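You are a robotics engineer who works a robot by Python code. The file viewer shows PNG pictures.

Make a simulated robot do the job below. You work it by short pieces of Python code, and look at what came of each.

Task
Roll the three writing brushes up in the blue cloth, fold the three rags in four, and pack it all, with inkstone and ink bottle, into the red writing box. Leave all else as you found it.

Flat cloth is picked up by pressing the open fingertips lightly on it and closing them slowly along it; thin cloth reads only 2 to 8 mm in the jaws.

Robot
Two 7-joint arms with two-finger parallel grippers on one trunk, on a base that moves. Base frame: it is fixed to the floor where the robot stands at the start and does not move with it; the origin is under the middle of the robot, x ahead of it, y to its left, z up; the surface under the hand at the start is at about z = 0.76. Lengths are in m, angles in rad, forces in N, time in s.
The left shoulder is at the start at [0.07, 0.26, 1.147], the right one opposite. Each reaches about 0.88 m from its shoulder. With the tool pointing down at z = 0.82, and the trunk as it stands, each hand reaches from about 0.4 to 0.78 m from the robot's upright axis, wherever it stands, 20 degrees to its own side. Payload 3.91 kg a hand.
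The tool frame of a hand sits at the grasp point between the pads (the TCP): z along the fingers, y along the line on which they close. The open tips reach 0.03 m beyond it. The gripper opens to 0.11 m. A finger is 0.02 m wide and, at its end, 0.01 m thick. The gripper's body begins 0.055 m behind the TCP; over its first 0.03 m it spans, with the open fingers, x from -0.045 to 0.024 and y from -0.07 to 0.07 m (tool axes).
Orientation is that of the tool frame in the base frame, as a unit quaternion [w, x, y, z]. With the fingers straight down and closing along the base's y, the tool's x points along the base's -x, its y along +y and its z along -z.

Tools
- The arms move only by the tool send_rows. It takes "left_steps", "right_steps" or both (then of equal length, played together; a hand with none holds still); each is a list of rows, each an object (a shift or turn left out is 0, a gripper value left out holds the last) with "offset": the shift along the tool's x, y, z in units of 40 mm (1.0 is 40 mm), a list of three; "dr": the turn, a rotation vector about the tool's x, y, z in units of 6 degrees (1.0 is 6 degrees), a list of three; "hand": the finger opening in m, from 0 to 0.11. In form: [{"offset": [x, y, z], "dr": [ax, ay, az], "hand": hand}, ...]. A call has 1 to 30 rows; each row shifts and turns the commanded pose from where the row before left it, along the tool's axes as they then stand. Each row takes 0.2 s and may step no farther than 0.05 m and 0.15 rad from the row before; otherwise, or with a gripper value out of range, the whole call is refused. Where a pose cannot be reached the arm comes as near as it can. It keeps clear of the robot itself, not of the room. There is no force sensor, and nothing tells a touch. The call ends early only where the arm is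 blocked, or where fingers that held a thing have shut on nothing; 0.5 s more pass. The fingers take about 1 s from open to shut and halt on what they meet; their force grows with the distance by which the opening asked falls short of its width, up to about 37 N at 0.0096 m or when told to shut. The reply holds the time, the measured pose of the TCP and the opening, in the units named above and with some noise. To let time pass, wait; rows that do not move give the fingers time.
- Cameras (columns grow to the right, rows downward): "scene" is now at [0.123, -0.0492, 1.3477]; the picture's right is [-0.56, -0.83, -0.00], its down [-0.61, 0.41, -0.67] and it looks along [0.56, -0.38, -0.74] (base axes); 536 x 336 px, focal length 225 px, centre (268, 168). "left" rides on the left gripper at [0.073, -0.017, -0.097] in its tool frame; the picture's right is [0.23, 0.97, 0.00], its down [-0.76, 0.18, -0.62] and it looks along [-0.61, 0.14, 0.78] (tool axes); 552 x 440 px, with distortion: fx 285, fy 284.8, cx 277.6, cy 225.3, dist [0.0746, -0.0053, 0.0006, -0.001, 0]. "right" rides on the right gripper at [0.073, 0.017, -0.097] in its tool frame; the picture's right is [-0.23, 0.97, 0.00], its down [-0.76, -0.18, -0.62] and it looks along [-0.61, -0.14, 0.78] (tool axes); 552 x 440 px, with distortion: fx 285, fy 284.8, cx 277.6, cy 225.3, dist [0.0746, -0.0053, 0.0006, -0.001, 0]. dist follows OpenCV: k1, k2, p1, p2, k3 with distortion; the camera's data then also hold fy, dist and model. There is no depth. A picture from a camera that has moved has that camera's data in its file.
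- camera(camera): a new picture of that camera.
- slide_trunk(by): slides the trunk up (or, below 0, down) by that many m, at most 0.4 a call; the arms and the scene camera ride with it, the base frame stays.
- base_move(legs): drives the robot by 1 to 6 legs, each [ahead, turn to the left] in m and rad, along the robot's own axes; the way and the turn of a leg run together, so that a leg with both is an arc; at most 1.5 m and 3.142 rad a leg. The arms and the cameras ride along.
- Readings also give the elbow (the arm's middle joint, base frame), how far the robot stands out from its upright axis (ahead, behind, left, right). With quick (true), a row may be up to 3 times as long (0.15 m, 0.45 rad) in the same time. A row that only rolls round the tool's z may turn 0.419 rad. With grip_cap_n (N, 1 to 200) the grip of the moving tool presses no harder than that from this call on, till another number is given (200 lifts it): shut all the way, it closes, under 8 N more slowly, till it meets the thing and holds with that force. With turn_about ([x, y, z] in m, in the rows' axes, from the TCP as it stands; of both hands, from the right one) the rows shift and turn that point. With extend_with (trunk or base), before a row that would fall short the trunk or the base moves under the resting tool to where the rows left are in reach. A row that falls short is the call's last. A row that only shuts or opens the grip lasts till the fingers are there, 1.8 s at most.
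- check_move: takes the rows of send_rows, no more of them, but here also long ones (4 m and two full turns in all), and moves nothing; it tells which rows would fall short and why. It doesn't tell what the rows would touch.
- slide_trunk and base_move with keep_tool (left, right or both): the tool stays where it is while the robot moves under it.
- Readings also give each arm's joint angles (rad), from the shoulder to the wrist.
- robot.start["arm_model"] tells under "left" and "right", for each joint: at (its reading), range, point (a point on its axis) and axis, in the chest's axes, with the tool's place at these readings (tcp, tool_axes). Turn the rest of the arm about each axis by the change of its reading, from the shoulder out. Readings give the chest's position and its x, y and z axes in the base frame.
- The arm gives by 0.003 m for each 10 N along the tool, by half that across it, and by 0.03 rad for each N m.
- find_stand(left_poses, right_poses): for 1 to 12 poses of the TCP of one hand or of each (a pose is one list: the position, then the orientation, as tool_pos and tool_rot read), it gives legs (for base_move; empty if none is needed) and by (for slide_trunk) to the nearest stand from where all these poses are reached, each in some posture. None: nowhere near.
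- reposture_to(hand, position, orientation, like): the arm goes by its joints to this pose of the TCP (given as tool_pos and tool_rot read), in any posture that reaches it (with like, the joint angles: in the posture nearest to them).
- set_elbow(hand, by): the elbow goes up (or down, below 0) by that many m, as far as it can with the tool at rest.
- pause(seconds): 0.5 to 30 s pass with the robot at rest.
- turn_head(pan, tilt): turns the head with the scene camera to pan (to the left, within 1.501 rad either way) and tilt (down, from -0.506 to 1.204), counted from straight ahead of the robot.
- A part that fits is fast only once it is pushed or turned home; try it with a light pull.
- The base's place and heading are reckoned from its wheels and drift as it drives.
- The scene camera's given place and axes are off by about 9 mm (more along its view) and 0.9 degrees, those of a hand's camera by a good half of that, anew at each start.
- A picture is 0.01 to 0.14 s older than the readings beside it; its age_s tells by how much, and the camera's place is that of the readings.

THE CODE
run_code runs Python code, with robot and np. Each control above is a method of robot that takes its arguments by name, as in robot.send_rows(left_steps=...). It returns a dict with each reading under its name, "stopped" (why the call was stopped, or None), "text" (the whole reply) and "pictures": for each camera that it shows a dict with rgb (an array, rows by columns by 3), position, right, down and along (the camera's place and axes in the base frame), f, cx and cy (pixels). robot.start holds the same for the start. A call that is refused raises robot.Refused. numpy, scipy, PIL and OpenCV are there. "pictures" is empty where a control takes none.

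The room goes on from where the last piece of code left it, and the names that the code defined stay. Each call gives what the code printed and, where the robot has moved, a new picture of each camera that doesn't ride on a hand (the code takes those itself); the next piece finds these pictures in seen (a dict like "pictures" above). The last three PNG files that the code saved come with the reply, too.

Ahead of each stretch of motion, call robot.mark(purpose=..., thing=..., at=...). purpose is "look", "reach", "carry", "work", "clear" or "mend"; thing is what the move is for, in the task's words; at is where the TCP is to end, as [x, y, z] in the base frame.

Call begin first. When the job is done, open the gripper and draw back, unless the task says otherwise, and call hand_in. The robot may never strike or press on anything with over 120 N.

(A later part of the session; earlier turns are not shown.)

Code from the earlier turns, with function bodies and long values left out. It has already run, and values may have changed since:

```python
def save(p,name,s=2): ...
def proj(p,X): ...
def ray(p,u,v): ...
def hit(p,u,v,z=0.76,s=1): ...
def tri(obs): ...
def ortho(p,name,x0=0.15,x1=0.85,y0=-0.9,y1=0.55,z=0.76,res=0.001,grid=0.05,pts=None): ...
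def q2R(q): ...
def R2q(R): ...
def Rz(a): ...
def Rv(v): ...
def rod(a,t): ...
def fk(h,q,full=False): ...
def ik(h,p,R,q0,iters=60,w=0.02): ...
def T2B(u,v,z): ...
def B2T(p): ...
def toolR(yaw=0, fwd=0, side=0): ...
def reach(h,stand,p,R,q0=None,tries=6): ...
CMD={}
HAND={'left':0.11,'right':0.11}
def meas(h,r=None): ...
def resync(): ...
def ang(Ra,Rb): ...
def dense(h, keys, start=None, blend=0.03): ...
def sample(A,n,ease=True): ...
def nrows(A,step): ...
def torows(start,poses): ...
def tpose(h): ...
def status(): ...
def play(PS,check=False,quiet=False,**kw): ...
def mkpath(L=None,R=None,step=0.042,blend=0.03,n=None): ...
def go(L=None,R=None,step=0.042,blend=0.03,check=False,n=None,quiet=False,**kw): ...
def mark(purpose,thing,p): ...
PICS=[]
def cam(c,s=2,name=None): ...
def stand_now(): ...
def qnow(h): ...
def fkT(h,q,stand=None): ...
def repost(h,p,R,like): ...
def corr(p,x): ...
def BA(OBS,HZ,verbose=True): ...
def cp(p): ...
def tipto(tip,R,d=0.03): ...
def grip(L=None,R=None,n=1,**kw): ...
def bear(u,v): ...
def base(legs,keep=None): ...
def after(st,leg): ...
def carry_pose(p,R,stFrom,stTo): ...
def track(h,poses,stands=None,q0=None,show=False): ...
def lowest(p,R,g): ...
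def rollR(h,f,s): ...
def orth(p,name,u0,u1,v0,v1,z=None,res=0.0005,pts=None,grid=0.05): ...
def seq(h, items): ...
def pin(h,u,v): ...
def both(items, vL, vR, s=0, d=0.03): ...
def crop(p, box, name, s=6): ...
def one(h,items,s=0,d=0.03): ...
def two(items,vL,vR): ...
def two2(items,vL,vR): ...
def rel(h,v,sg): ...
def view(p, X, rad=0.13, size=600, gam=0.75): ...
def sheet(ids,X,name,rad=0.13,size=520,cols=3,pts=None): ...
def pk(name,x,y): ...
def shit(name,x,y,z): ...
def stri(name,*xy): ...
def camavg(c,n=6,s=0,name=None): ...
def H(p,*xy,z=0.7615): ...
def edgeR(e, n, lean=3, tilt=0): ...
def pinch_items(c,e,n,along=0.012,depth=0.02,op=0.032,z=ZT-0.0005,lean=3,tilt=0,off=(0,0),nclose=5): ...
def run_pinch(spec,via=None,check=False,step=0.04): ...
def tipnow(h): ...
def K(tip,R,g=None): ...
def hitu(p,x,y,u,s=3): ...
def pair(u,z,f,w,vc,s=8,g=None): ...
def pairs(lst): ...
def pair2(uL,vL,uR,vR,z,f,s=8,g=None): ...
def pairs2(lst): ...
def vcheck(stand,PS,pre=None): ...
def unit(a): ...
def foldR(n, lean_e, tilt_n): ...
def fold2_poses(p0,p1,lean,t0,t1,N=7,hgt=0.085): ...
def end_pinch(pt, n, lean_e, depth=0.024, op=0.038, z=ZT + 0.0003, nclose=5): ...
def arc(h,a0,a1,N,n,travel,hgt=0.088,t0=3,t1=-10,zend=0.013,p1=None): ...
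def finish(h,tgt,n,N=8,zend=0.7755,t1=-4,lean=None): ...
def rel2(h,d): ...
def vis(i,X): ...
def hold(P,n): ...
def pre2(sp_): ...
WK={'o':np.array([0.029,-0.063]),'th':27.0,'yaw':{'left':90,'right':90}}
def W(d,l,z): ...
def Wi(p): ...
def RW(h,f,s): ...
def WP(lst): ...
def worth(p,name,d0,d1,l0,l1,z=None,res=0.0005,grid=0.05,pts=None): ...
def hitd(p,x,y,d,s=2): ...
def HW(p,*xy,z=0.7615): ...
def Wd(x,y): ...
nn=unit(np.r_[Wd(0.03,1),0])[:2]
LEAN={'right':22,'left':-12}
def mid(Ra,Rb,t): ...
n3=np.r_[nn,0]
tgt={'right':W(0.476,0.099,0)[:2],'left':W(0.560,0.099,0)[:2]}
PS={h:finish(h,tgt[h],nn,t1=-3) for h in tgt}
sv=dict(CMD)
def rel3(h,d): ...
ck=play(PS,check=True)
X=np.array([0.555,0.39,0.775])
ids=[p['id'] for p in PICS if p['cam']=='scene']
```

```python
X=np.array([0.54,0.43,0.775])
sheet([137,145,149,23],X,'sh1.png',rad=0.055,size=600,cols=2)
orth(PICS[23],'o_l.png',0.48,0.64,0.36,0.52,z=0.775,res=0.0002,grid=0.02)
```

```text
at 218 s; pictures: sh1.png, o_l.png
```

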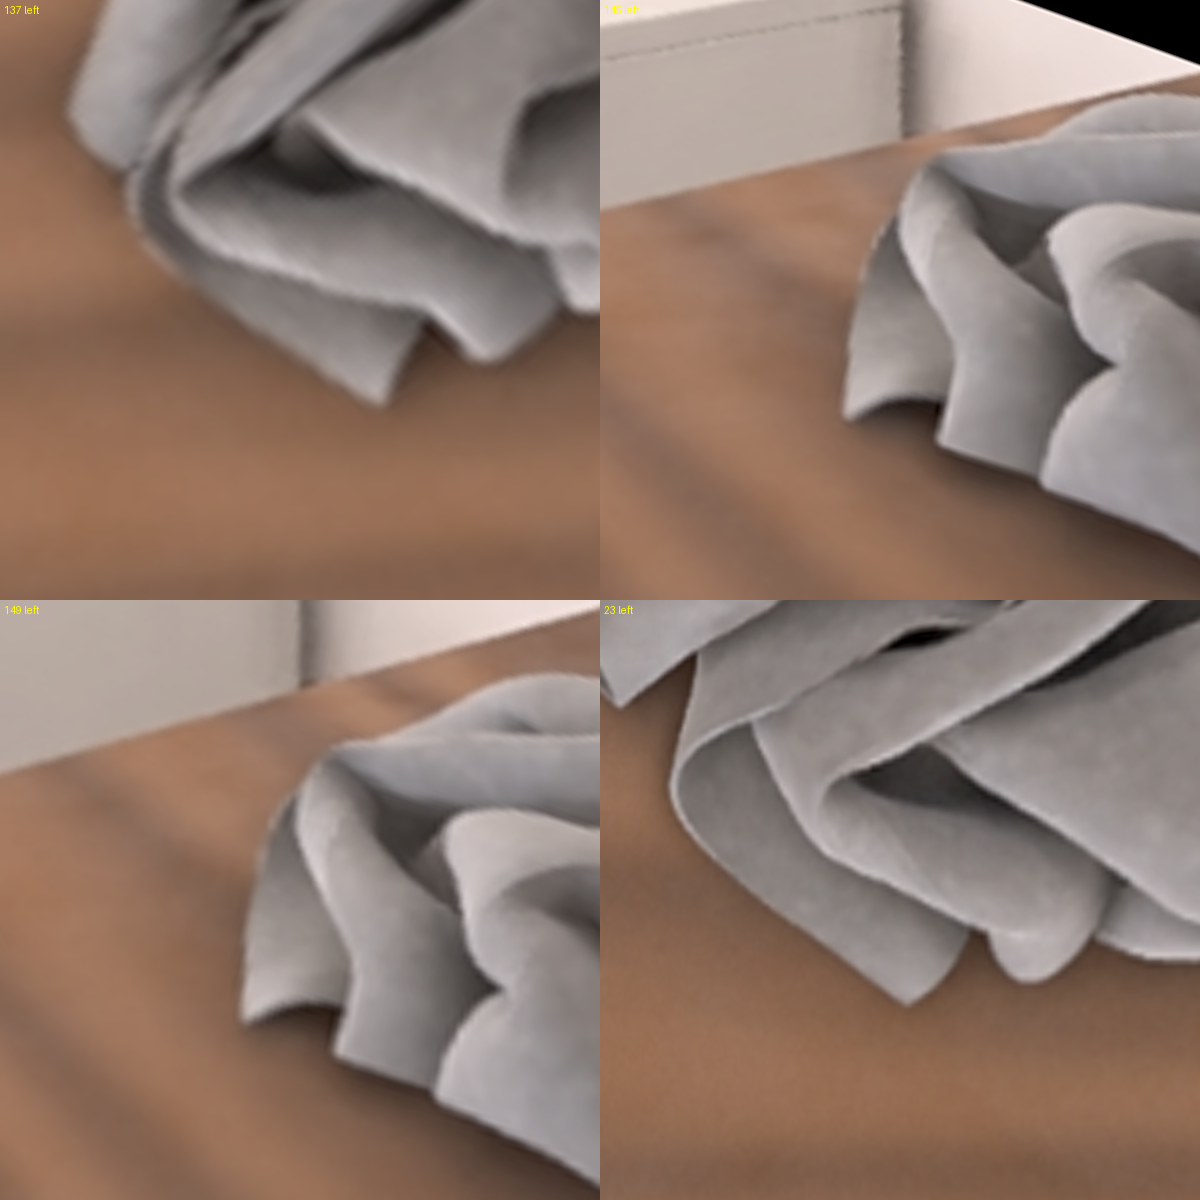

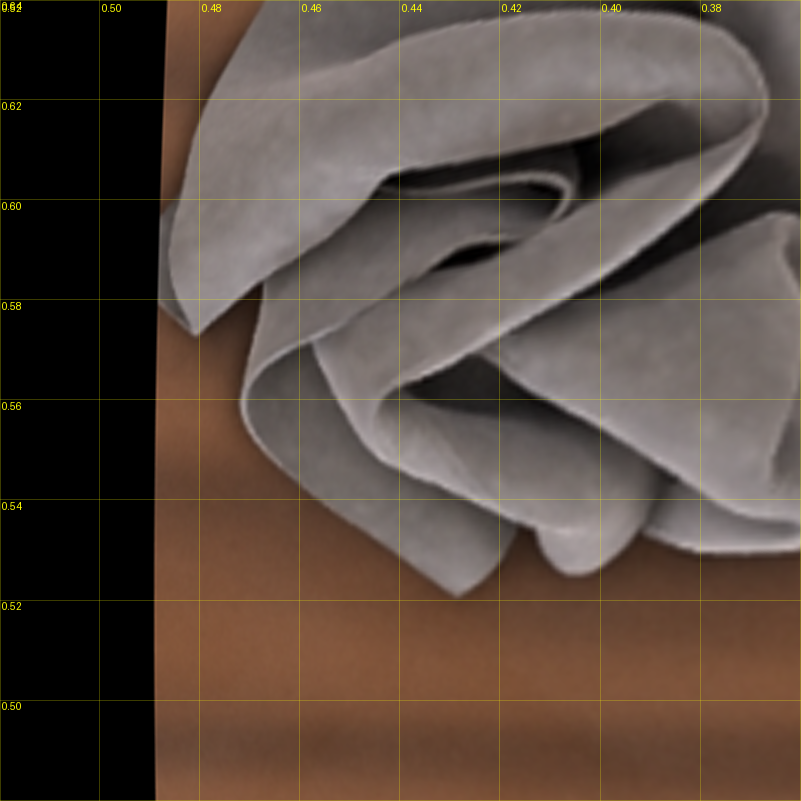

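```python
print(stri('sh1.png',(382,405),(847,420),(245,1022)), stri('sh1.png',(382,405),(847,420),(245,1022),(908,1003)))
WK_tan=dict(WK); LE_tan=dict(LEAN)
WK.update(o=np.array([0.09,-0.026]),th=6.0)
n2=Wd(0,-1)
for LN in ({'left':22,'right':-12},{'left':27,'right':-5}):
    LEAN=LN
    ep={'left':W(0.503,0.136,0)[:2],'right':W(0.587,0.136,0)[:2]}
    sp2={h:end_pinch(ep[h],n2,LEAN[h],depth=0.026,op=0.037) for h in ep}
    F0={h:sp2[h][1][3][0]+0.03*sp2[h][1][3][1][:,2] for h in ep}
    for hd in (19,22,25,4,1,-2):
        s2=(0.09,-0.026,hd,1.145); out={}
        for h in ep:
            poses=[sp2[h][0],sp2[h][1][2][:3]]+arc(h,0,180,8,n2,0.228,t1=-3)
            q0={'left':[1.7,0.2,-1.95,1.9,-1.1,0,0],'right':[1.6,0.1,-1.95,1.4,-1.2,0,0]}[h]
            tr=track(h,[poses[0]]*3+poses,stands=s2,q0=q0)[3:]
            out[h]=' '.join('%d/%.2f'%(x[1]*1000+x[2]*300,x[3]) for x in tr)
        print(LN,hd,'L',out['left']); print('     R',out['right'])
WK.update(WK_tan); LEAN=LE_tan
spG=pinch_items((0.521,0.421),(-0.56,-0.83),(0.83,-0.56),along=-0.0135,depth=0.018)
print(reach('left',stand_now(),spG[1][2][0],spG[1][2][1],qnow('left'),tries=1))
```

```text
(array([0.5225, 0.4214, 0.7592]), [0.0001, 0.0002, 0.0003]) (array([0.5225, 0.4226, 0.7583]), [0.0008, 0.0008, 0.0005, 0.0019])
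{'left': 22, 'right': -12} 19 L 0/0.34 0/0.37 0/0.30 0/0.28 0/0.24 0/0.11 6/0.03 48/0.03 74/0.03 81/0.03
     R 2/0.03 8/0.03 0/0.13 0/0.25 0/0.24 0/0.25 0/0.27 0/0.28 0/0.30 0/0.31
{'left': 22, 'right': -12} 22 L 0/0.34 0/0.37 0/0.31 0/0.28 0/0.19 0/0.06 25/0.03 68/0.03 94/0.03 100/0.03
     R 0/0.14 0/0.09 0/0.25 0/0.25 0/0.24 0/0.26 0/0.27 0/0.28 0/0.29 0/0.31
{'left': 22, 'right': -12} 25 L 0/0.35 0/0.38 0/0.31 0/0.25 0/0.14 0/0.03 45/0.03 88/0.03 114/0.03 122/0.03
     R 0/0.25 0/0.24 0/0.23 0/0.22 0/0.24 0/0.25 0/0.26 0/0.27 0/0.29 0/0.30
{'left': 22, 'right': -12} 4 L 0/0.29 0/0.32 0/0.27 0/0.26 0/0.26 0/0.26 0/0.22 0/0.11 0/0.04 0/0.03
     R 133/0.03 154/0.03 119/0.03 85/0.03 35/0.03 0/0.04 0/0.18 0/0.27 0/0.32 0/0.33
{'left': 22, 'right': -12} 1 L 0/0.28 0/0.31 0/0.26 0/0.25 0/0.26 0/0.26 0/0.26 0/0.16 0/0.09 0/0.07
     R 167/0.03 178/0.03 150/0.03 112/0.03 70/0.03 21/0.03 0/0.07 0/0.17 0/0.23 0/0.26
{'left': 22, 'right': -12} -2 L 0/0.27 0/0.29 0/0.25 0/0.24 0/0.25 0/0.26 0/0.26 0/0.21 0/0.14 0/0.12
     R 165/0.03 169/0.03 150/0.03 139/0.03 95/0.03 52/0.03 11/0.03 0/0.06 0/0.12 0/0.13
{'left': 27, 'right': -5} 19 L 0/0.33 0/0.36 0/0.29 0/0.26 0/0.23 0/0.10 7/0.03 47/0.03 72/0.03 76/0.03
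     R 0/0.12 0/0.09 0/0.23 0/0.22 0/0.24 0/0.26 0/0.28 0/0.30 0/0.32 0/0.33
{'left': 27, 'right': -5} 22 L 0/0.34 0/0.37 0/0.29 0/0.26 0/0.19 0/0.06 25/0.03 66/0.03 90/0.03 96/0.03
     R 0/0.22 0/0.21 0/0.22 0/0.22 0/0.24 0/0.26 0/0.28 0/0.29 0/0.31 0/0.33
{'left': 27, 'right': -5} 25 L 0/0.34 0/0.38 0/0.30 0/0.25 0/0.14 0/0.03 43/0.03 84/0.03 109/0.03 112/0.03
     R 0/0.23 0/0.26 0/0.23 0/0.23 0/0.25 0/0.26 0/0.28 0/0.29 0/0.30 0/0.32
{'left': 27, 'right': -5} 4 L 0/0.27 0/0.30 0/0.25 0/0.24 0/0.24 0/0.25 0/0.19 0/0.09 0/0.03 0/0.03
     R 96/0.03 110/0.03 79/0.03 65/0.03 14/0.03 0/0.14 0/0.28 0/0.33 0/0.33 0/0.34
{'left': 27, 'right': -5} 1 L 0/0.26 0/0.28 0/0.23 0/0.23 0/0.24 0/0.24 0/0.23 0/0.13 0/0.06 0/0.04
     R 118/0.03 126/0.03 101/0.03 72/0.03 39/0.03 0/0.03 0/0.19 0/0.30 0/0.32 0/0.32
{'left': 27, 'right': -5} -2 L 0/0.24 0/0.27 0/0.22 0/0.22 0/0.23 0/0.24 0/0.24 0/0.17 0/0.11 0/0.09
     R 161/0.03 170/0.03 130/0.03 94/0.03 61/0.03 26/0.03 0/0.07 0/0.20 0/0.25 0/0.28
(array([ 1.52, -0.  , -2.12,  0.56, -1.16,  0.45, -0.46]), np.float64(0.0), np.float64(0.0))
at 218 s; pictures: none, as the robot has not moved
```

```python
st=stand_now(); leg=[0.068,0]; s2=after(st,leg)
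Rc=CMD['left'][1]; Rs=foldR(nn,-10,-3)
PL=seq('left',[(tipto(W(0.570,0.070,0.81),Rs),Rs,0.03,1),(tipto(W(0.573,0.062,0.783),Rs),Rs,0.03,1),(tipto(W(0.573,0.068,0.7765),Rs),Rs,0.03,1),(tipto(W(0.573,0.10,0.7745),Rs),Rs,0.03,3),(tipto(W(0.573,0.135,0.7735),Rs),Rs,0.03,3),(tipto(W(0.573,0.15,0.785),Rs),Rs,0.03,1)])
sv=dict(CMD); sh=dict(HAND); CMD['left']=PL[-1][:2]; HAND['left']=0.03
hv=carry_pose(spG[0][0]+[0,0,0.03],spG[0][1],s2,st)
PL+=mkpath([(hv[0],hv[1],0.03)],None,step=0.04)['left']; CMD.update(sv); HAND.update(sh)
WK.update(o=np.array(st[:2]),th=st[2])
Rw=RW('right',20,35); kR=[(CMD['right'][0]+np.r_[Wd(0,-0.06),0.04],mid(CMD['right'][1],Rw,0.25),0.035),K(W(0.50,-0.14,0.92),Rw,0.04)]
WK.update(WK_tan)
PS={'left':PL,'right':mkpath(None,kR,n=len(PL))['right']}
ck=play(PS,check=True)
if 'every row' in ck['text']:
    mark('work','tan rag',PL[8][0]); play(PS)
    ps=camavg('scene',6); worth(ps,'o_s.png',0.38,0.66,-0.1,0.2,res=0.0004); pl=camavg('left',2,2); pr=camavg('right',2,2)
```

```text
16 rows: every row is in reach
left [0.4709 0.3968 0.8546] err [0.1 0.1 0.1] ang 0.002 gap 0.029 q [1.71, 0.26, -1.99, 1.285, -1.185, 0.239, -0.094] elb [0.23 0.45 1.19]
right [0.5317 0.0581 0.9431] err [ 0.7 -0.6  0. ] ang 0.005 gap 0.0406 q [1.656, 0.871, -1.686, 2.187, -0.817, -0.113, 1.166] elb [ 0.59 -0.34  1.17]
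t 222.5 stopped None
at 222 s; pictures: scene, o_s.png, left.png, right.png
```

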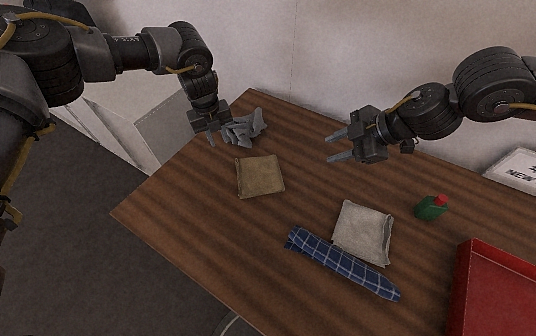

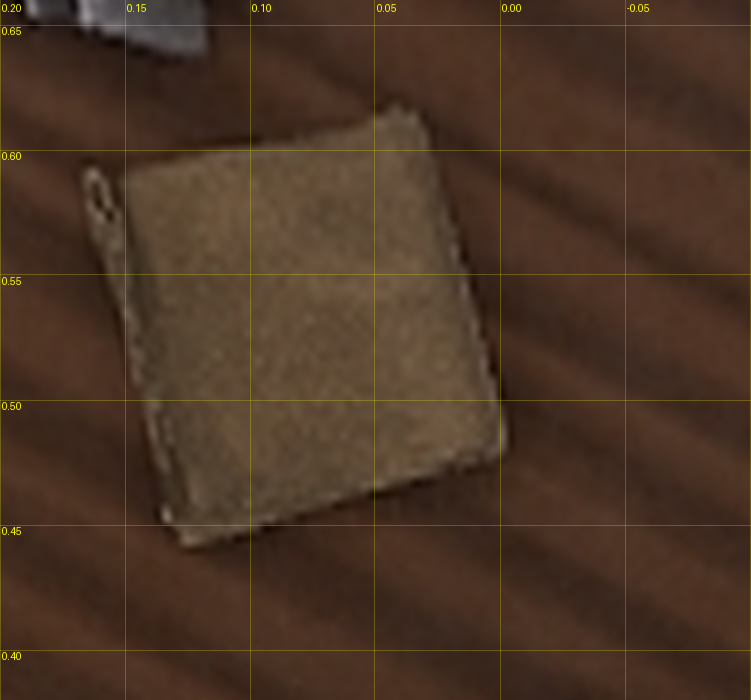

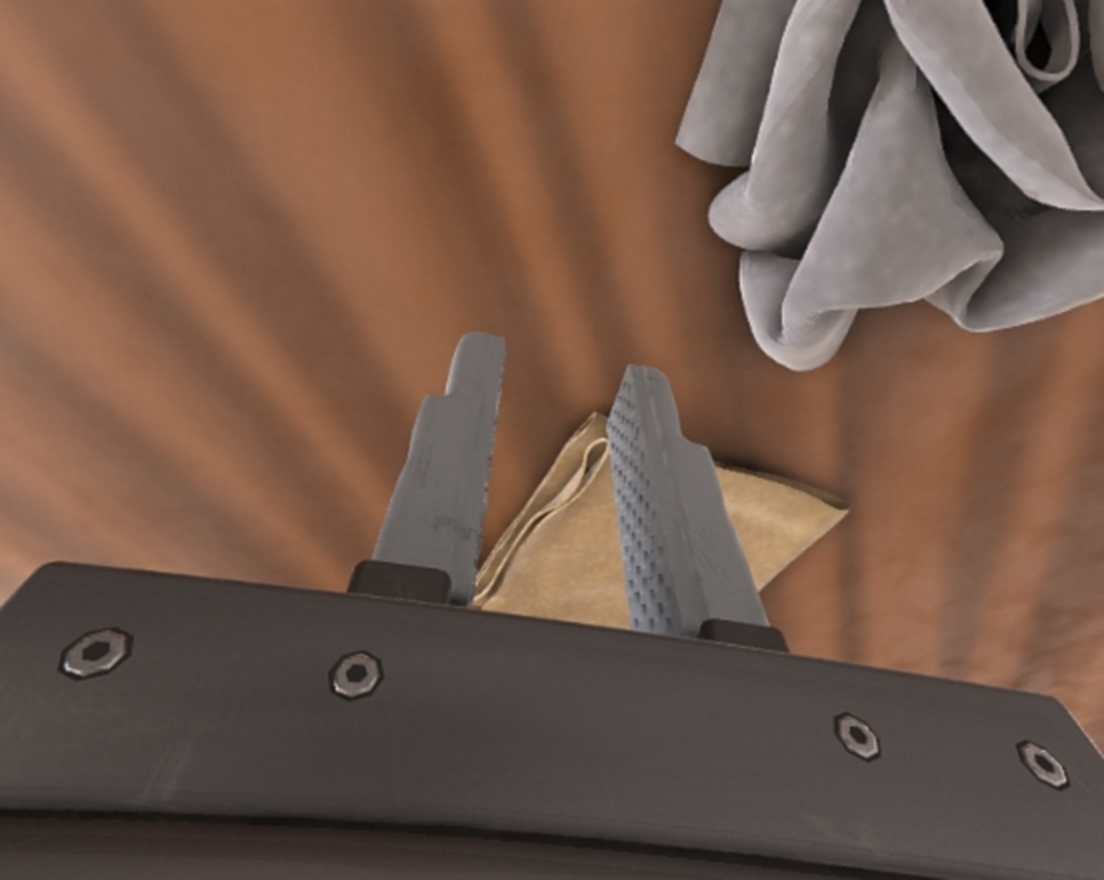

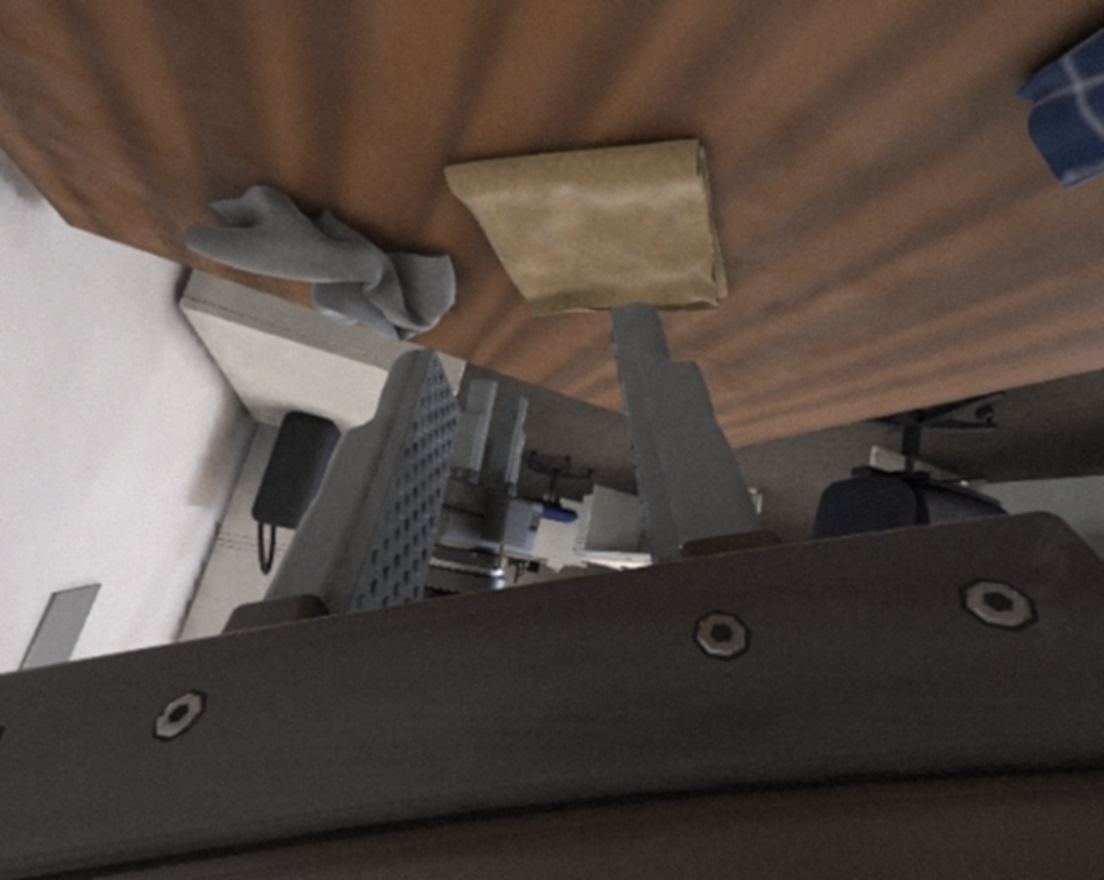

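```python
g6=camavg('left',6)
mark('reach','grey rag',spG[0][0]+[0,0,0.03]); base([leg])
pl=camavg('left',6,2); ps=camavg('scene',4,2); print(g6['id'],pl['id'])
sheet([g6['id'],pl['id']],np.array([0.54,0.43,0.77]),'sh1.png',rad=0.065,size=640,cols=2)
```

```text
left [0.5266 0.4297 0.8563] err [0. 0. 0.] ang 0.0 gap 0.029 q [1.71, 0.26, -1.99, 1.285, -1.185, 0.239, -0.094] elb [0.29 0.48 1.19]
right [0.5869 0.0916 0.9445] err [0. 0. 0.] ang 0.0 gap 0.0406 q [1.656, 0.869, -1.686, 2.187, -0.817, -0.113, 1.164] elb [ 0.65 -0.31  1.17]
t 224.2 stopped None
stand [ 8.400e-02 -2.900e-02  3.127e+01  1.147e+00] [0.0783, -0.0407, 0.368] [0.7, 0.28, 0.41, 0.6]
167 168
at 224 s; pictures: scene, left.png, scene.png, sh1.png
```

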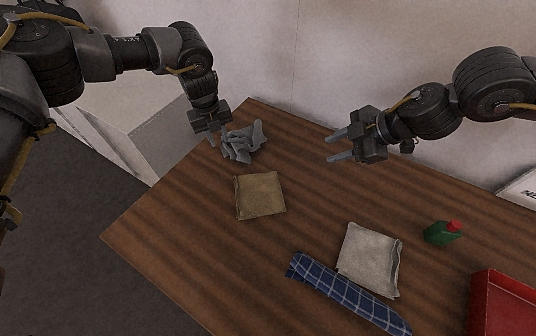

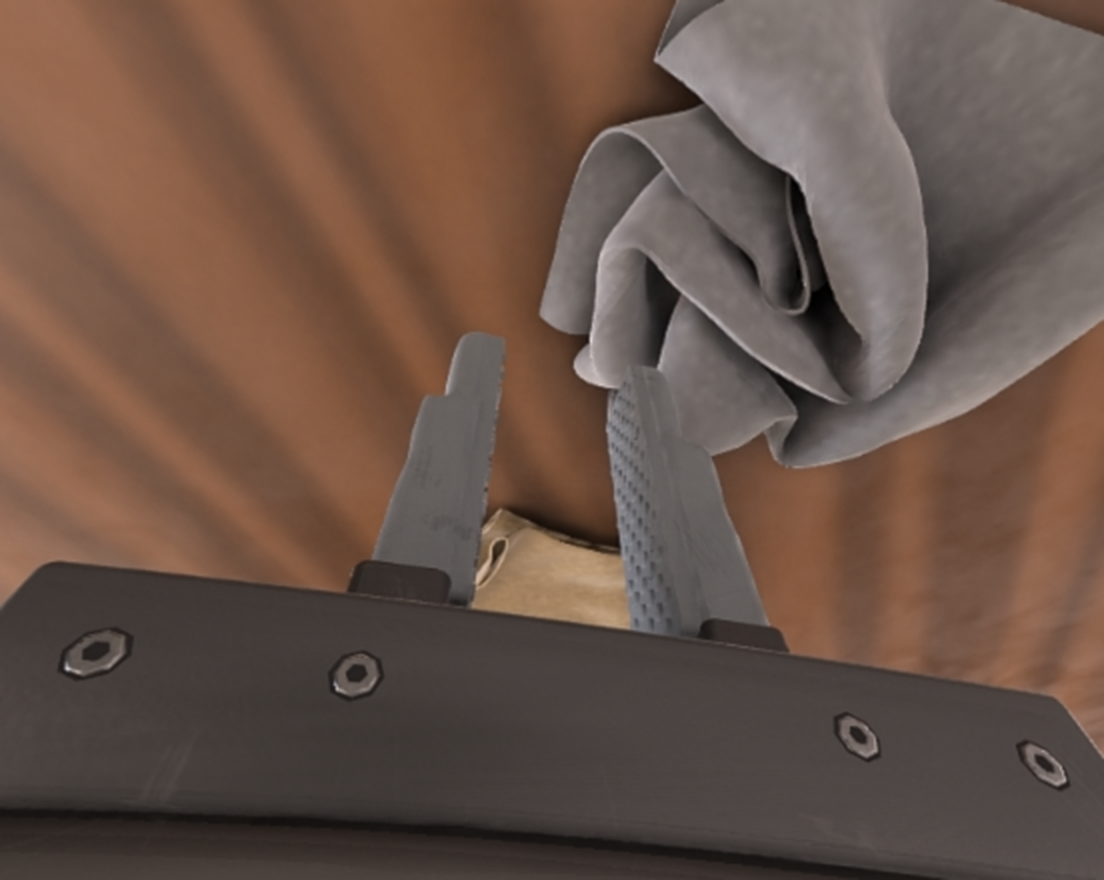

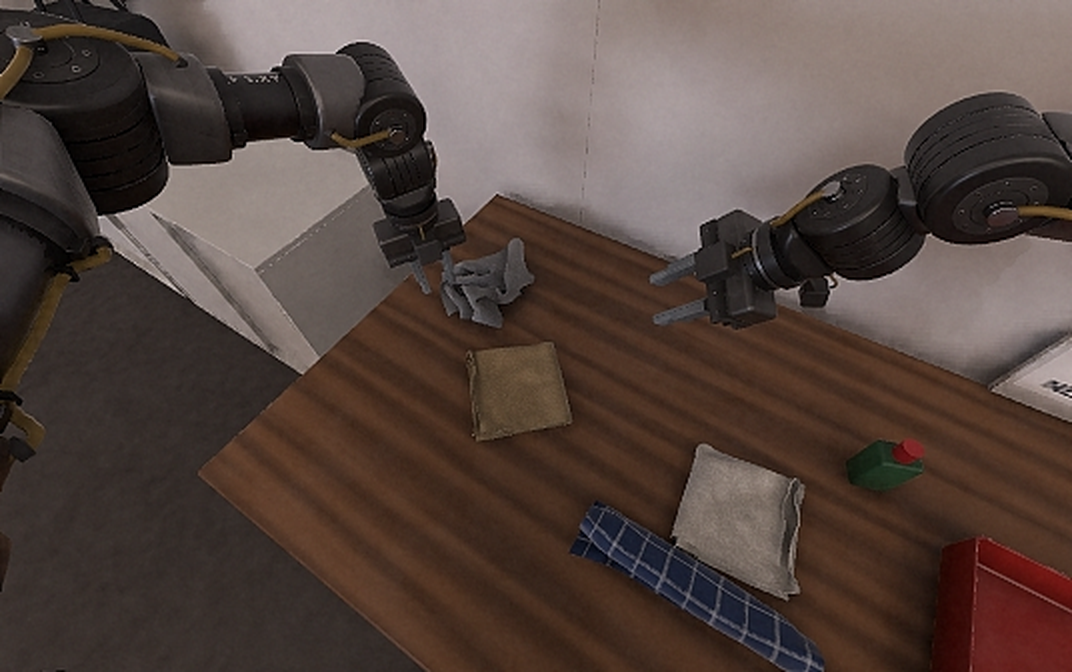

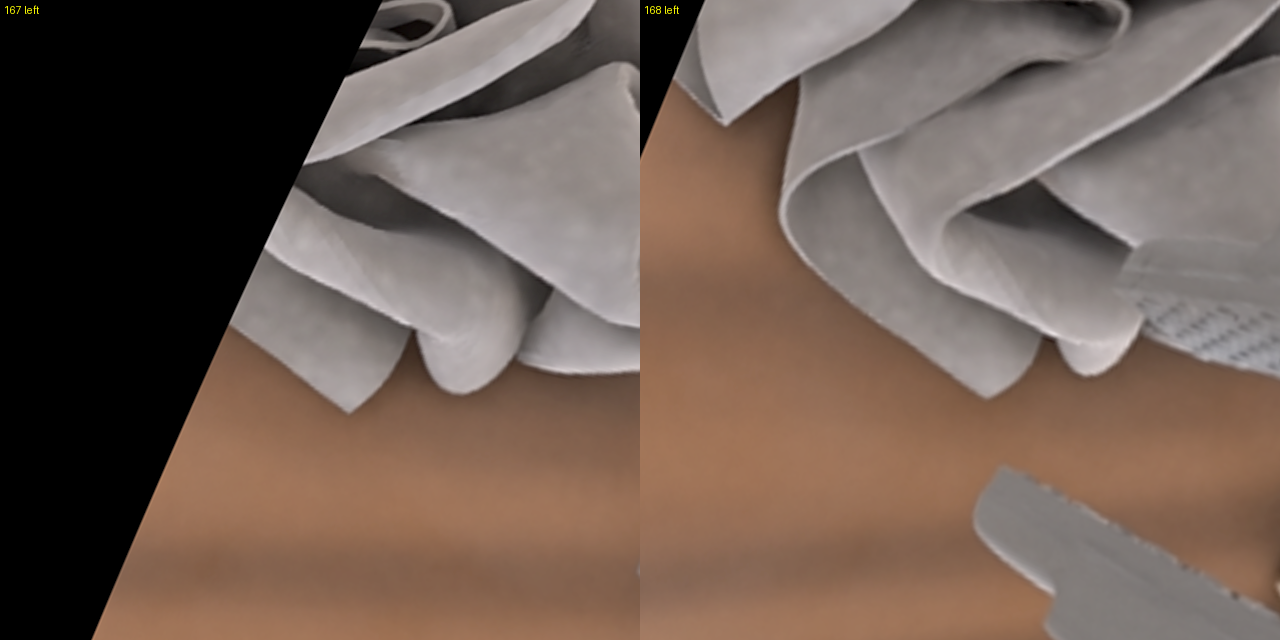

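```python
print('tip',stri('sh1.png',(349,412),(987,398)))
print('crest',stri('sh1.png',(420,331),(1052,339)), stri('sh1.png',(268,247),(937,275)))
print(H(pl,(540,316),(552,268),(565,215),(580,168),z=0.7615))
orth(pl,'o_l.png',0.49,0.63,0.37,0.51,z=0.7615,res=0.00016,grid=0.02)
orth(g6,'o_r.png',0.49,0.63,0.37,0.51,z=0.7615,res=0.00016,grid=0.02)
print(np.round(cp(pl)['position'],3),np.round(cp(g6)['position'],3))
```

```text
tip (array([0.5225, 0.4218, 0.7644]), [0.0006, 0.0006])
crest (array([0.5364, 0.4121, 0.7779]), [0.0008, 0.0008]) (array([0.5488, 0.4434, 0.789 ]), [0.001, 0.001])
[[0.5224, 0.4194], [0.5325, 0.4337], [0.5423, 0.4476], [0.551, 0.4582]]
[0.551 0.505 0.946] [0.495 0.473 0.944]
at 224 s; pictures: o_l.png, o_r.png
```

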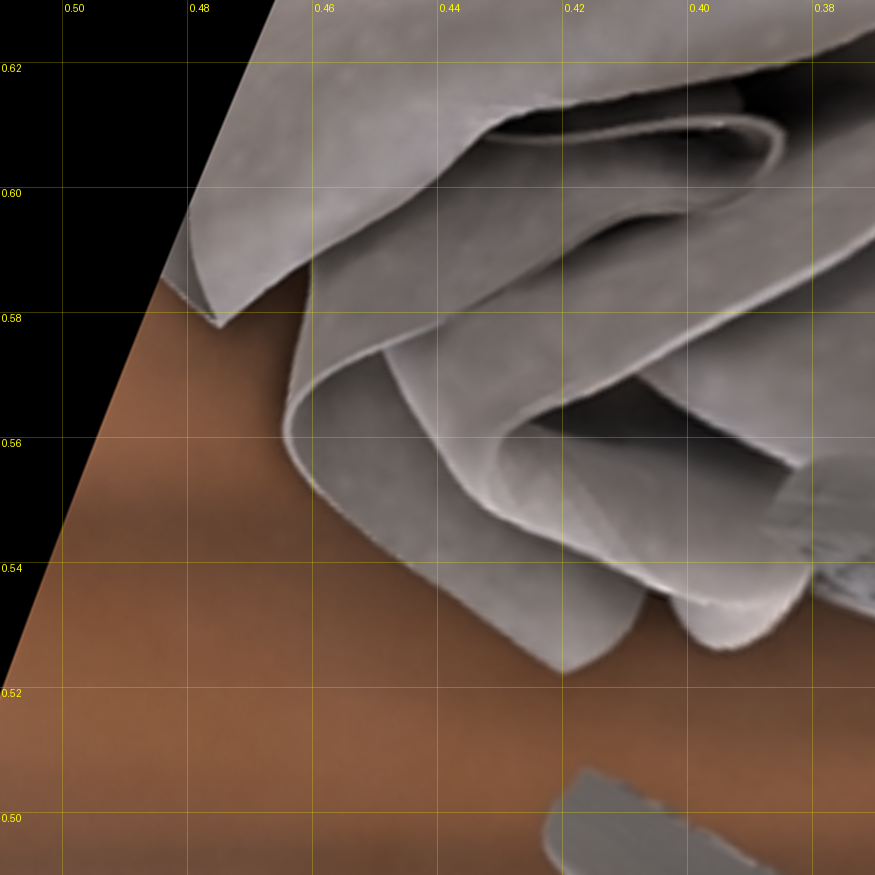

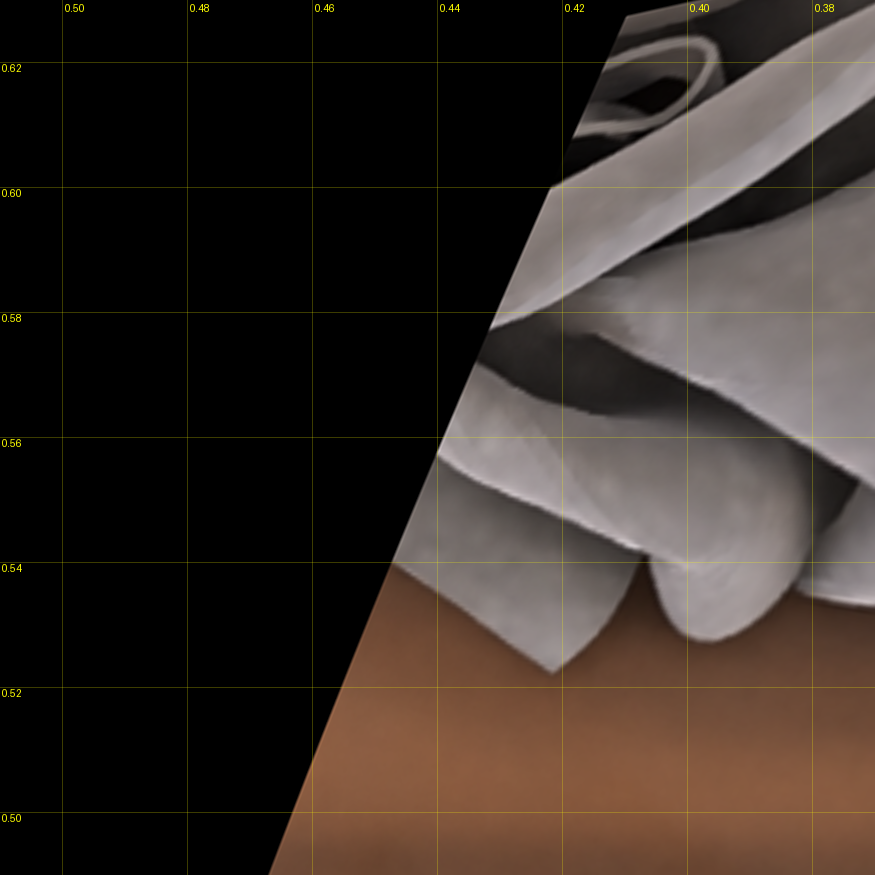

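```python
cG=(0.5224,0.420); eG=np.array([0.49,0.87,0]); nG=np.array([0.87,-0.49,0]); op=0.029
spG=pinch_items(cG,-eG[:2],nG[:2],along=-0.0115,depth=0.019,op=op,lean=4)
p0,RG=spG[1][2][:2]
it=[(p0-nG*0.017+[0,0,0.032],RG,op,2),(p0-nG*0.017+[0,0,0.015],RG,op,1),(p0-nG*0.013+[0,0,0.010],RG,op,1),(p0-nG*0.005+[0,0,0.007],RG,op,1),(p0+[0,0,0.004],RG,op,1),(p0,RG,op,1)]
PS={'left':seq('left',it)}
ck=play(PS,check=True)
if 'every row' in ck['text']:
    mark('reach','grey rag',p0); play(PS)
    pl=camavg('left',3,2); crop(pl,(220,100,380,240),'c_l.png',7); pr=camavg('right',4); ps=camavg('scene',6); sheet([pr['id'],ps['id']],np.array([0.54,0.42,0.775]),'sh1.png',rad=0.08,size=560,cols=2)
```

```text
7 rows: every row is in reach
left [0.5321 0.4294 0.7914] err [1.9 0.6 2. ] ang 0.007 gap 0.029 q [1.585, 0.236, -1.998, 1.19, -1.114, 0.175, -0.065] elb [0.3  0.48 1.14]
right [0.588  0.0921 0.9436] err [ 1.1  0.5 -0.9] ang 0.0 gap 0.0406 q [1.656, 0.869, -1.686, 2.187, -0.817, -0.115, 1.164] elb [ 0.65 -0.31  1.17]
t 225.8 stopped None
at 226 s; pictures: scene, left.png, c_l.png, sh1.png
```

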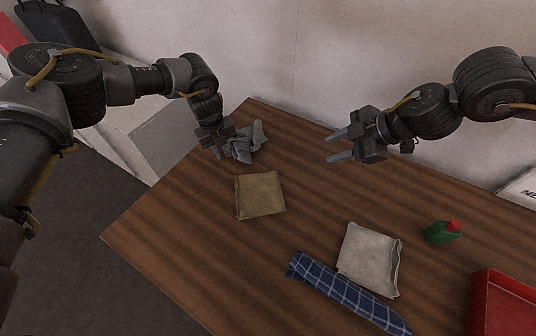

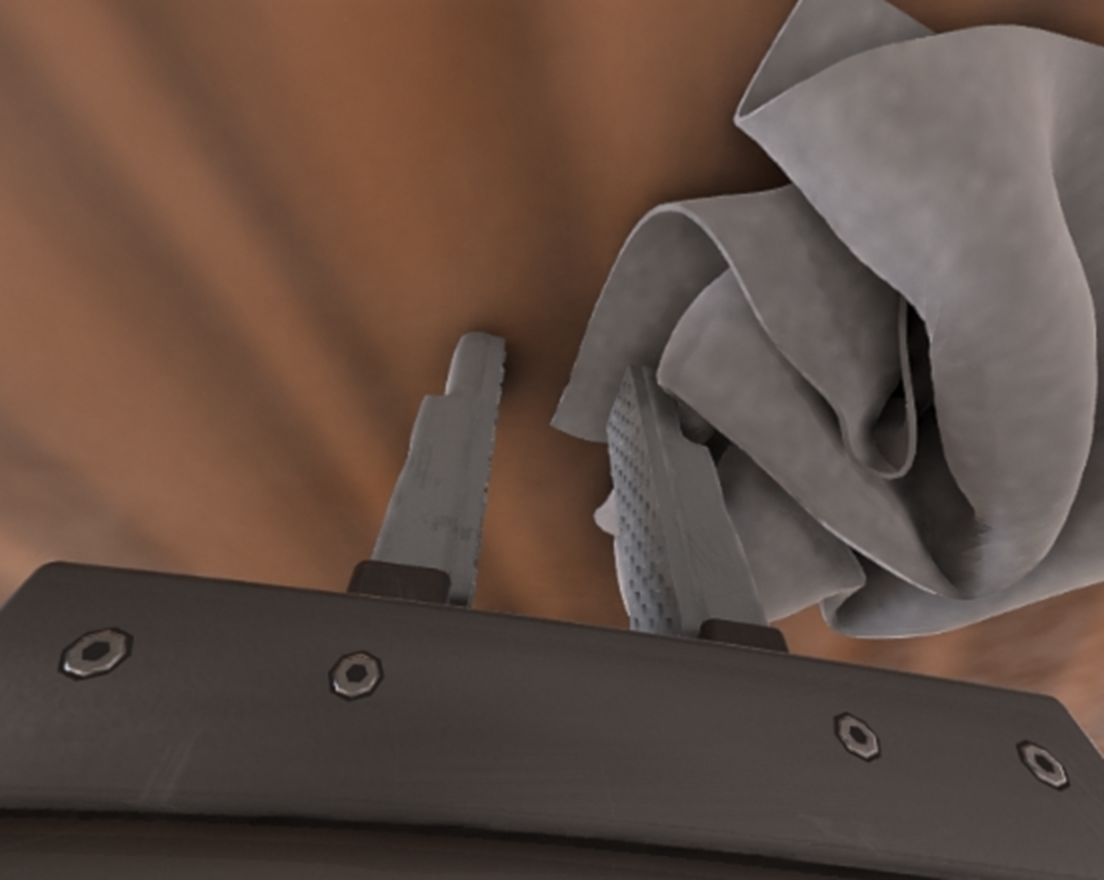

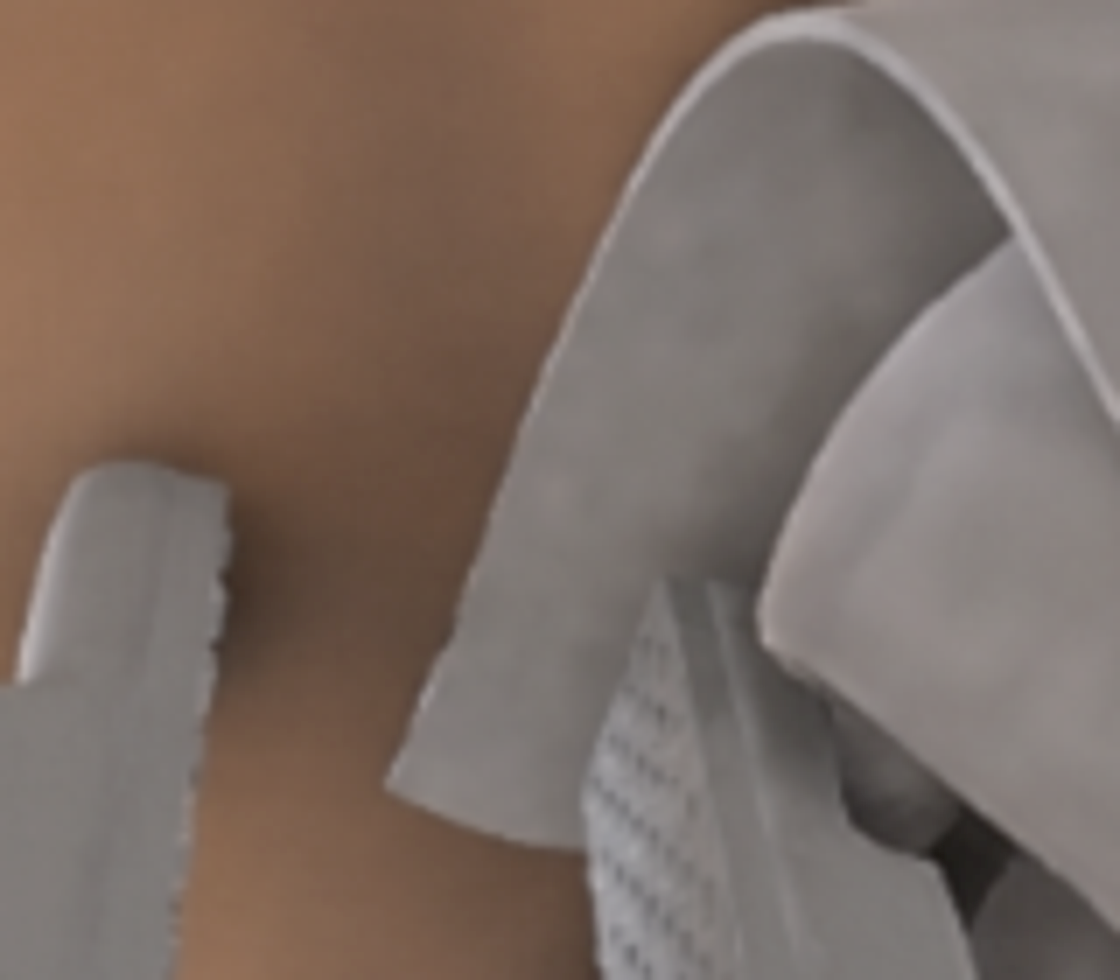

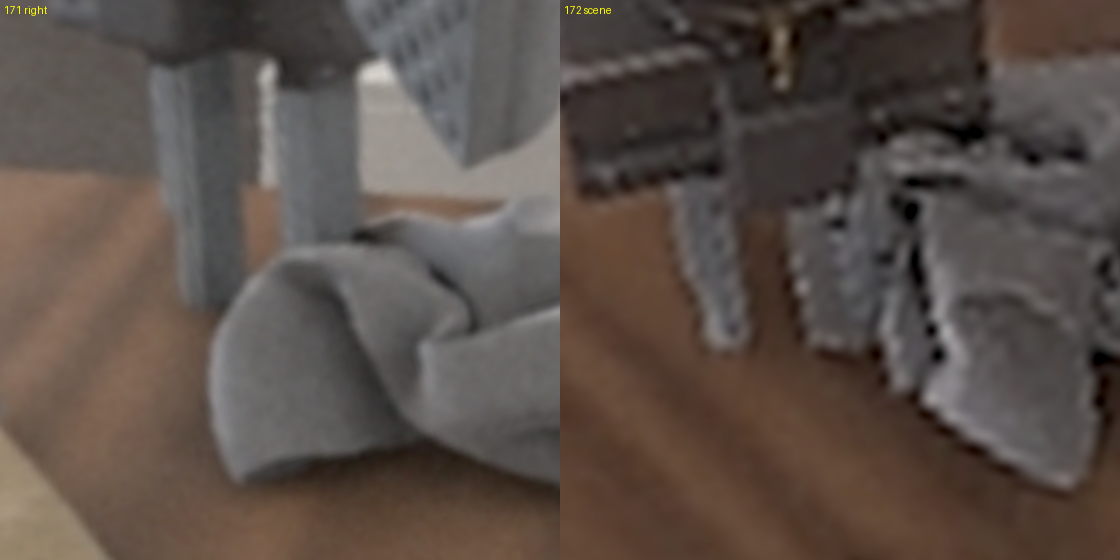

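```python
PS={'left':seq('left',[(p0+nG*(op/2-0.001),RG,0.003,5),(None,None,0.0,1)])}
play(PS)
pl=camavg('left',3,2); crop(pl,(220,100,380,240),'c_l.png',7)
```

```text
left [0.5439 0.423  0.7911] err [2.  0.8 1.7] ang 0.001 gap 0.0026 q [1.58, 0.199, -2.0, 1.141, -1.112, 0.188, -0.072] elb [0.31 0.47 1.14]
right [0.5882 0.0921 0.9435] err [ 1.3  0.5 -1. ] ang 0.003 gap 0.0406 q [1.656, 0.871, -1.686, 2.187, -0.817, -0.113, 1.166] elb [ 0.65 -0.31  1.17]
t 232.3 stopped None
at 232 s; pictures: scene, left.png, c_l.png
```

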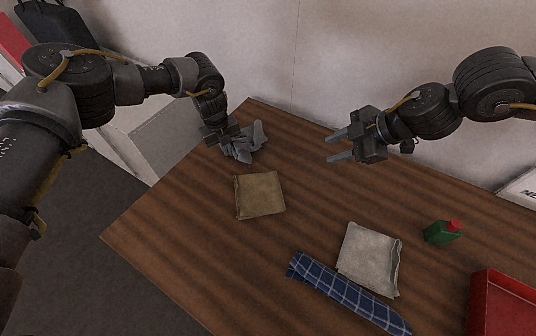

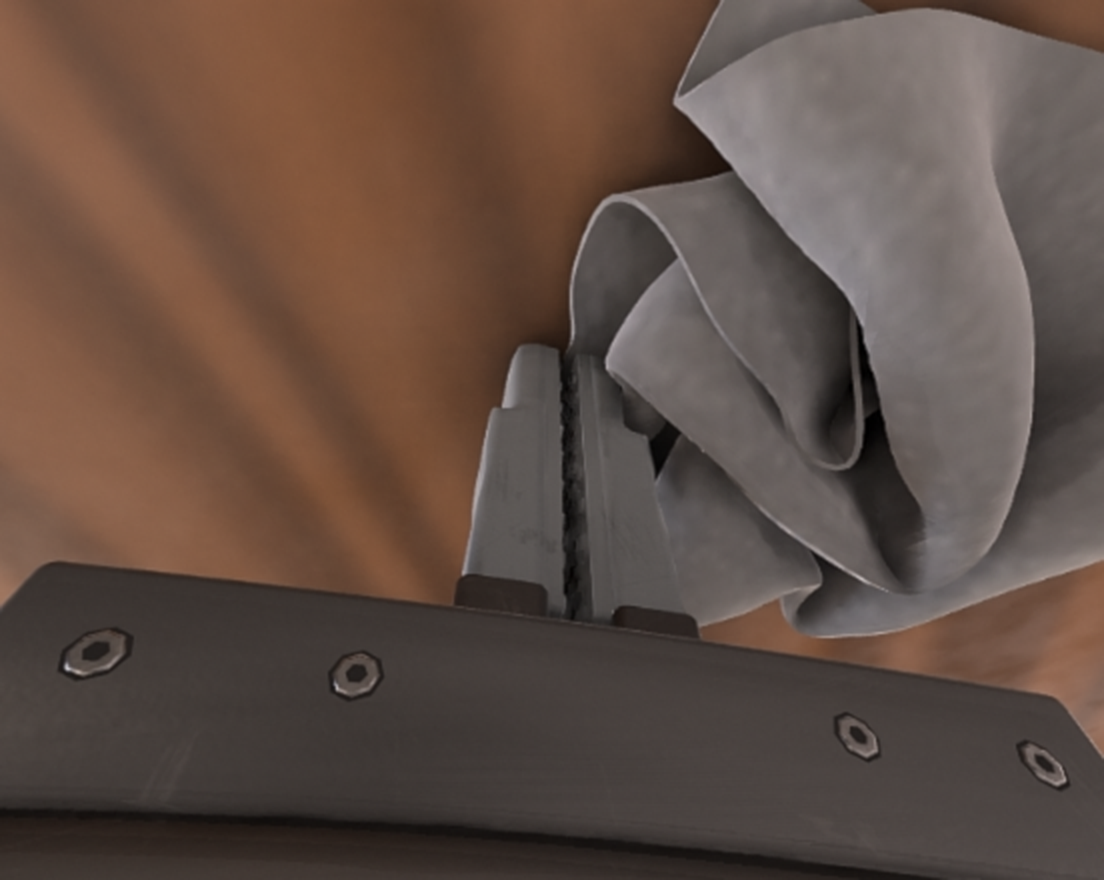

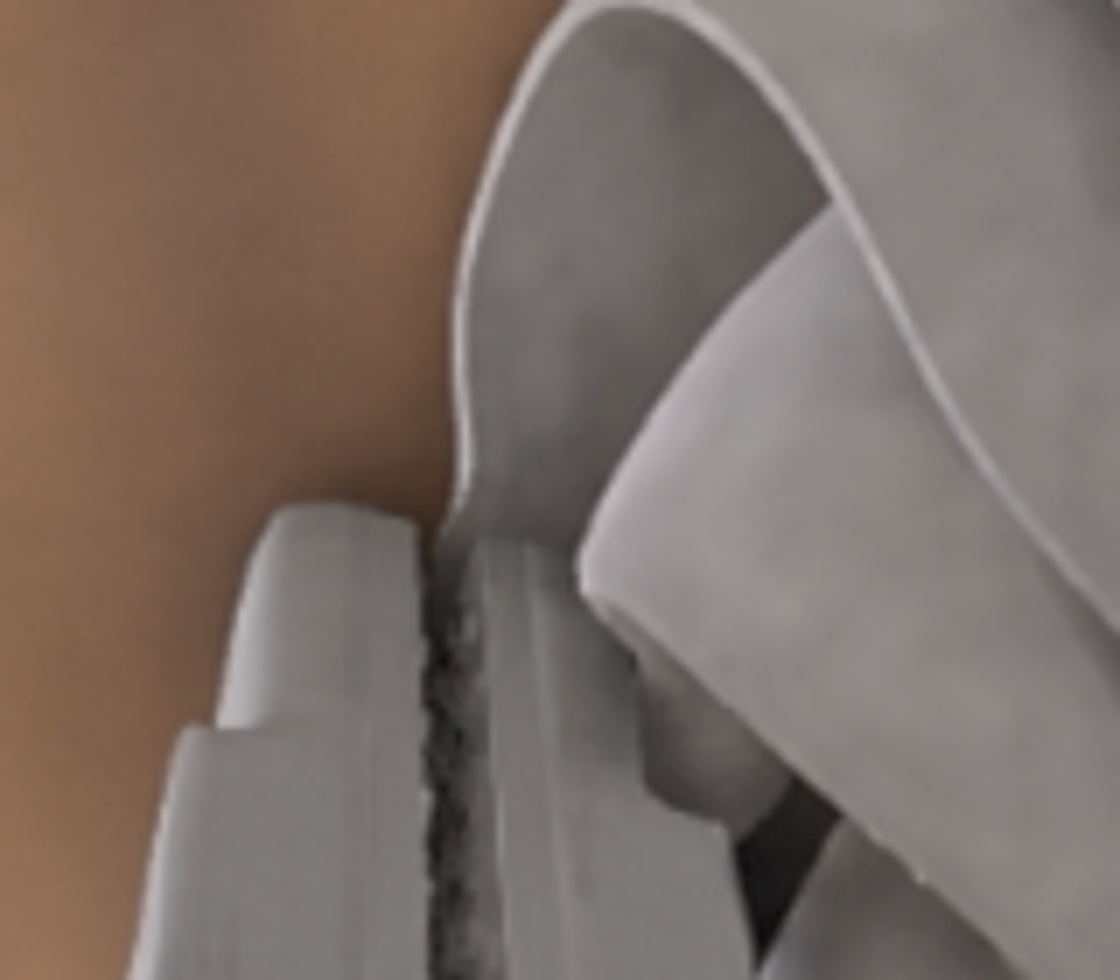

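```python
st=stand_now(); WK.update(o=np.array(st[:2]),th=st[2])
t0=tipnow('left'); Rh=RW('left',38,5); Rc=CMD['left'][1]
kL=[K(t0-nG*0.014+[0,0,0.012],Rc,0.0),K(t0-nG*0.015+[0,0,0.07],mid(Rc,Rh,0.1),0.0),K((0.565,0.39,0.99),mid(Rc,Rh,0.55),0.0),K(W(0.61,0.05,1.165),Rh,0.0)]
PS=mkpath(kL,None,step=0.03)
print([(round(float(x[1]),3),round(float(x[3]),2),int(x[4])) for x in track('left',PS['left'])][::2])
ck=play(PS,check=True)
if 'every row' in ck['text']:
    mark('work','grey rag',kL[-1][0]); play(PS)
    ps=camavg('scene',3,2); pl=cam('left',2); pr=cam('right',2)
```

```text
[(0.0, 0.32, 5), (0.0, 0.27, 5), (0.0, 0.26, 5), (0.0, 0.26, 5), (0.0, 0.25, 5), (0.0, 0.25, 5), (0.0, 0.26, 5), (0.0, 0.26, 5), (0.0, 0.27, 5), (0.0, 0.28, 5), (0.0, 0.29, 5), (0.0, 0.3, 5), (0.0, 0.31, 5)]
25 rows: every row is in reach
STOPPED time_s: 233.4
left_tool_pos: [0.5979, 0.3273, 0.8424]
left_tool_rot: [0.007, 0.934, 0.357, 0.033]
left_finger_gap: 0.0
left_joint angles: [1.691, 0.25, -1.991, 1.309, -1.176, 0.159, -0.127]
left_elbow: [0.375, 0.42, 1.179]
right_tool_pos: [0.5958, -0.0129, 0.9432]
right_tool_rot: [-0.305, 0.805, -0.487, -0.149]
right_finger_gap: 0.0406
right_joint angles: [1.656, 0.871, -1.686, 2.187, -0.819, -0.113, 1.166]
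right_elbow: [0.584, -0.416, 1.166]
left joints allow a turn about the tool's z of: [3.142, -3.142]
trunk travel left (down, up): [-0.657, 0.283]
robot x, y, heading: [0.0783, -0.0407, 0.368]
stands out: [0.7, 0.28, 0.41, 0.6]
chest position: [0.0795, -0.0426, 1.1467]
chest axes: [[0.9332, 0.3594, -0.0003], [-0.3594, 0.9332, -0.0003], [0.0002, 0.0004, 1.0]]
head pan, tilt: [0.0, 0.949]
stopped in row 3 (left hand): the held thing left the tool; the commanded pose is now the measured one
left [0.5305 0.428  0.8424] err [ -33.1  104.7 -346.2] ang 2.024 gap 0.0 q [1.691, 0.25, -1.991, 1.309, -1.176, 0.159, -0.127] elb [0.29 0.48 1.18]
right [0.5887 0.0928 0.9432] err [ 1.8  1.2 -1.3] ang 0.0 gap 0.0406 q [1.656, 0.871, -1.686, 2.187, -0.819, -0.113, 1.166] elb [ 0.65 -0.31  1.17]
t 233.4 stopped stopped in row 3 (left hand): the held thing left the tool; the commanded pose is now the measured one
Traceback (most recent call last):
  File "code118", line 8, in <module>
    mark('work','grey rag',kL[-1][0]); play(PS)
                                       ~~~~^^^^
  File "code5", line 64, in play
    print('STOPPED',rr['text']); status(); resync(); raise RuntimeError('stopped')
                                                     ^^^^^^^^^^^^^^^^^^^^^^^^^^^^^
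RuntimeError: stopped
at 233 s; pictures: scene
```

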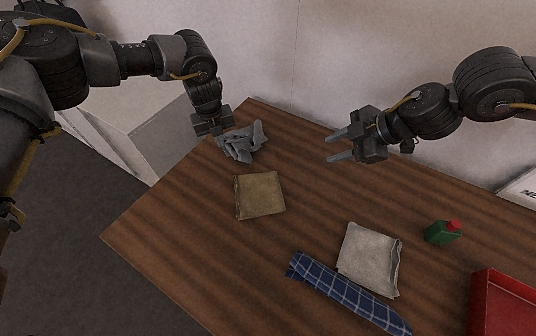

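```python
HAND['left']=0.0; resync()
pl=camavg('left',4,2); pr=camavg('right',4); ps=camavg('scene',6); sheet([pl['id'],pr['id'],ps['id']],np.array([0.54,0.42,0.775]),'sh1.png',rad=0.08,size=520,cols=3)
orth(pl,'o_l.png',0.48,0.62,0.37,0.51,z=0.7615,res=0.00016,grid=0.02)
```

```text
at 233 s; pictures: left.png, sh1.png, o_l.png
```

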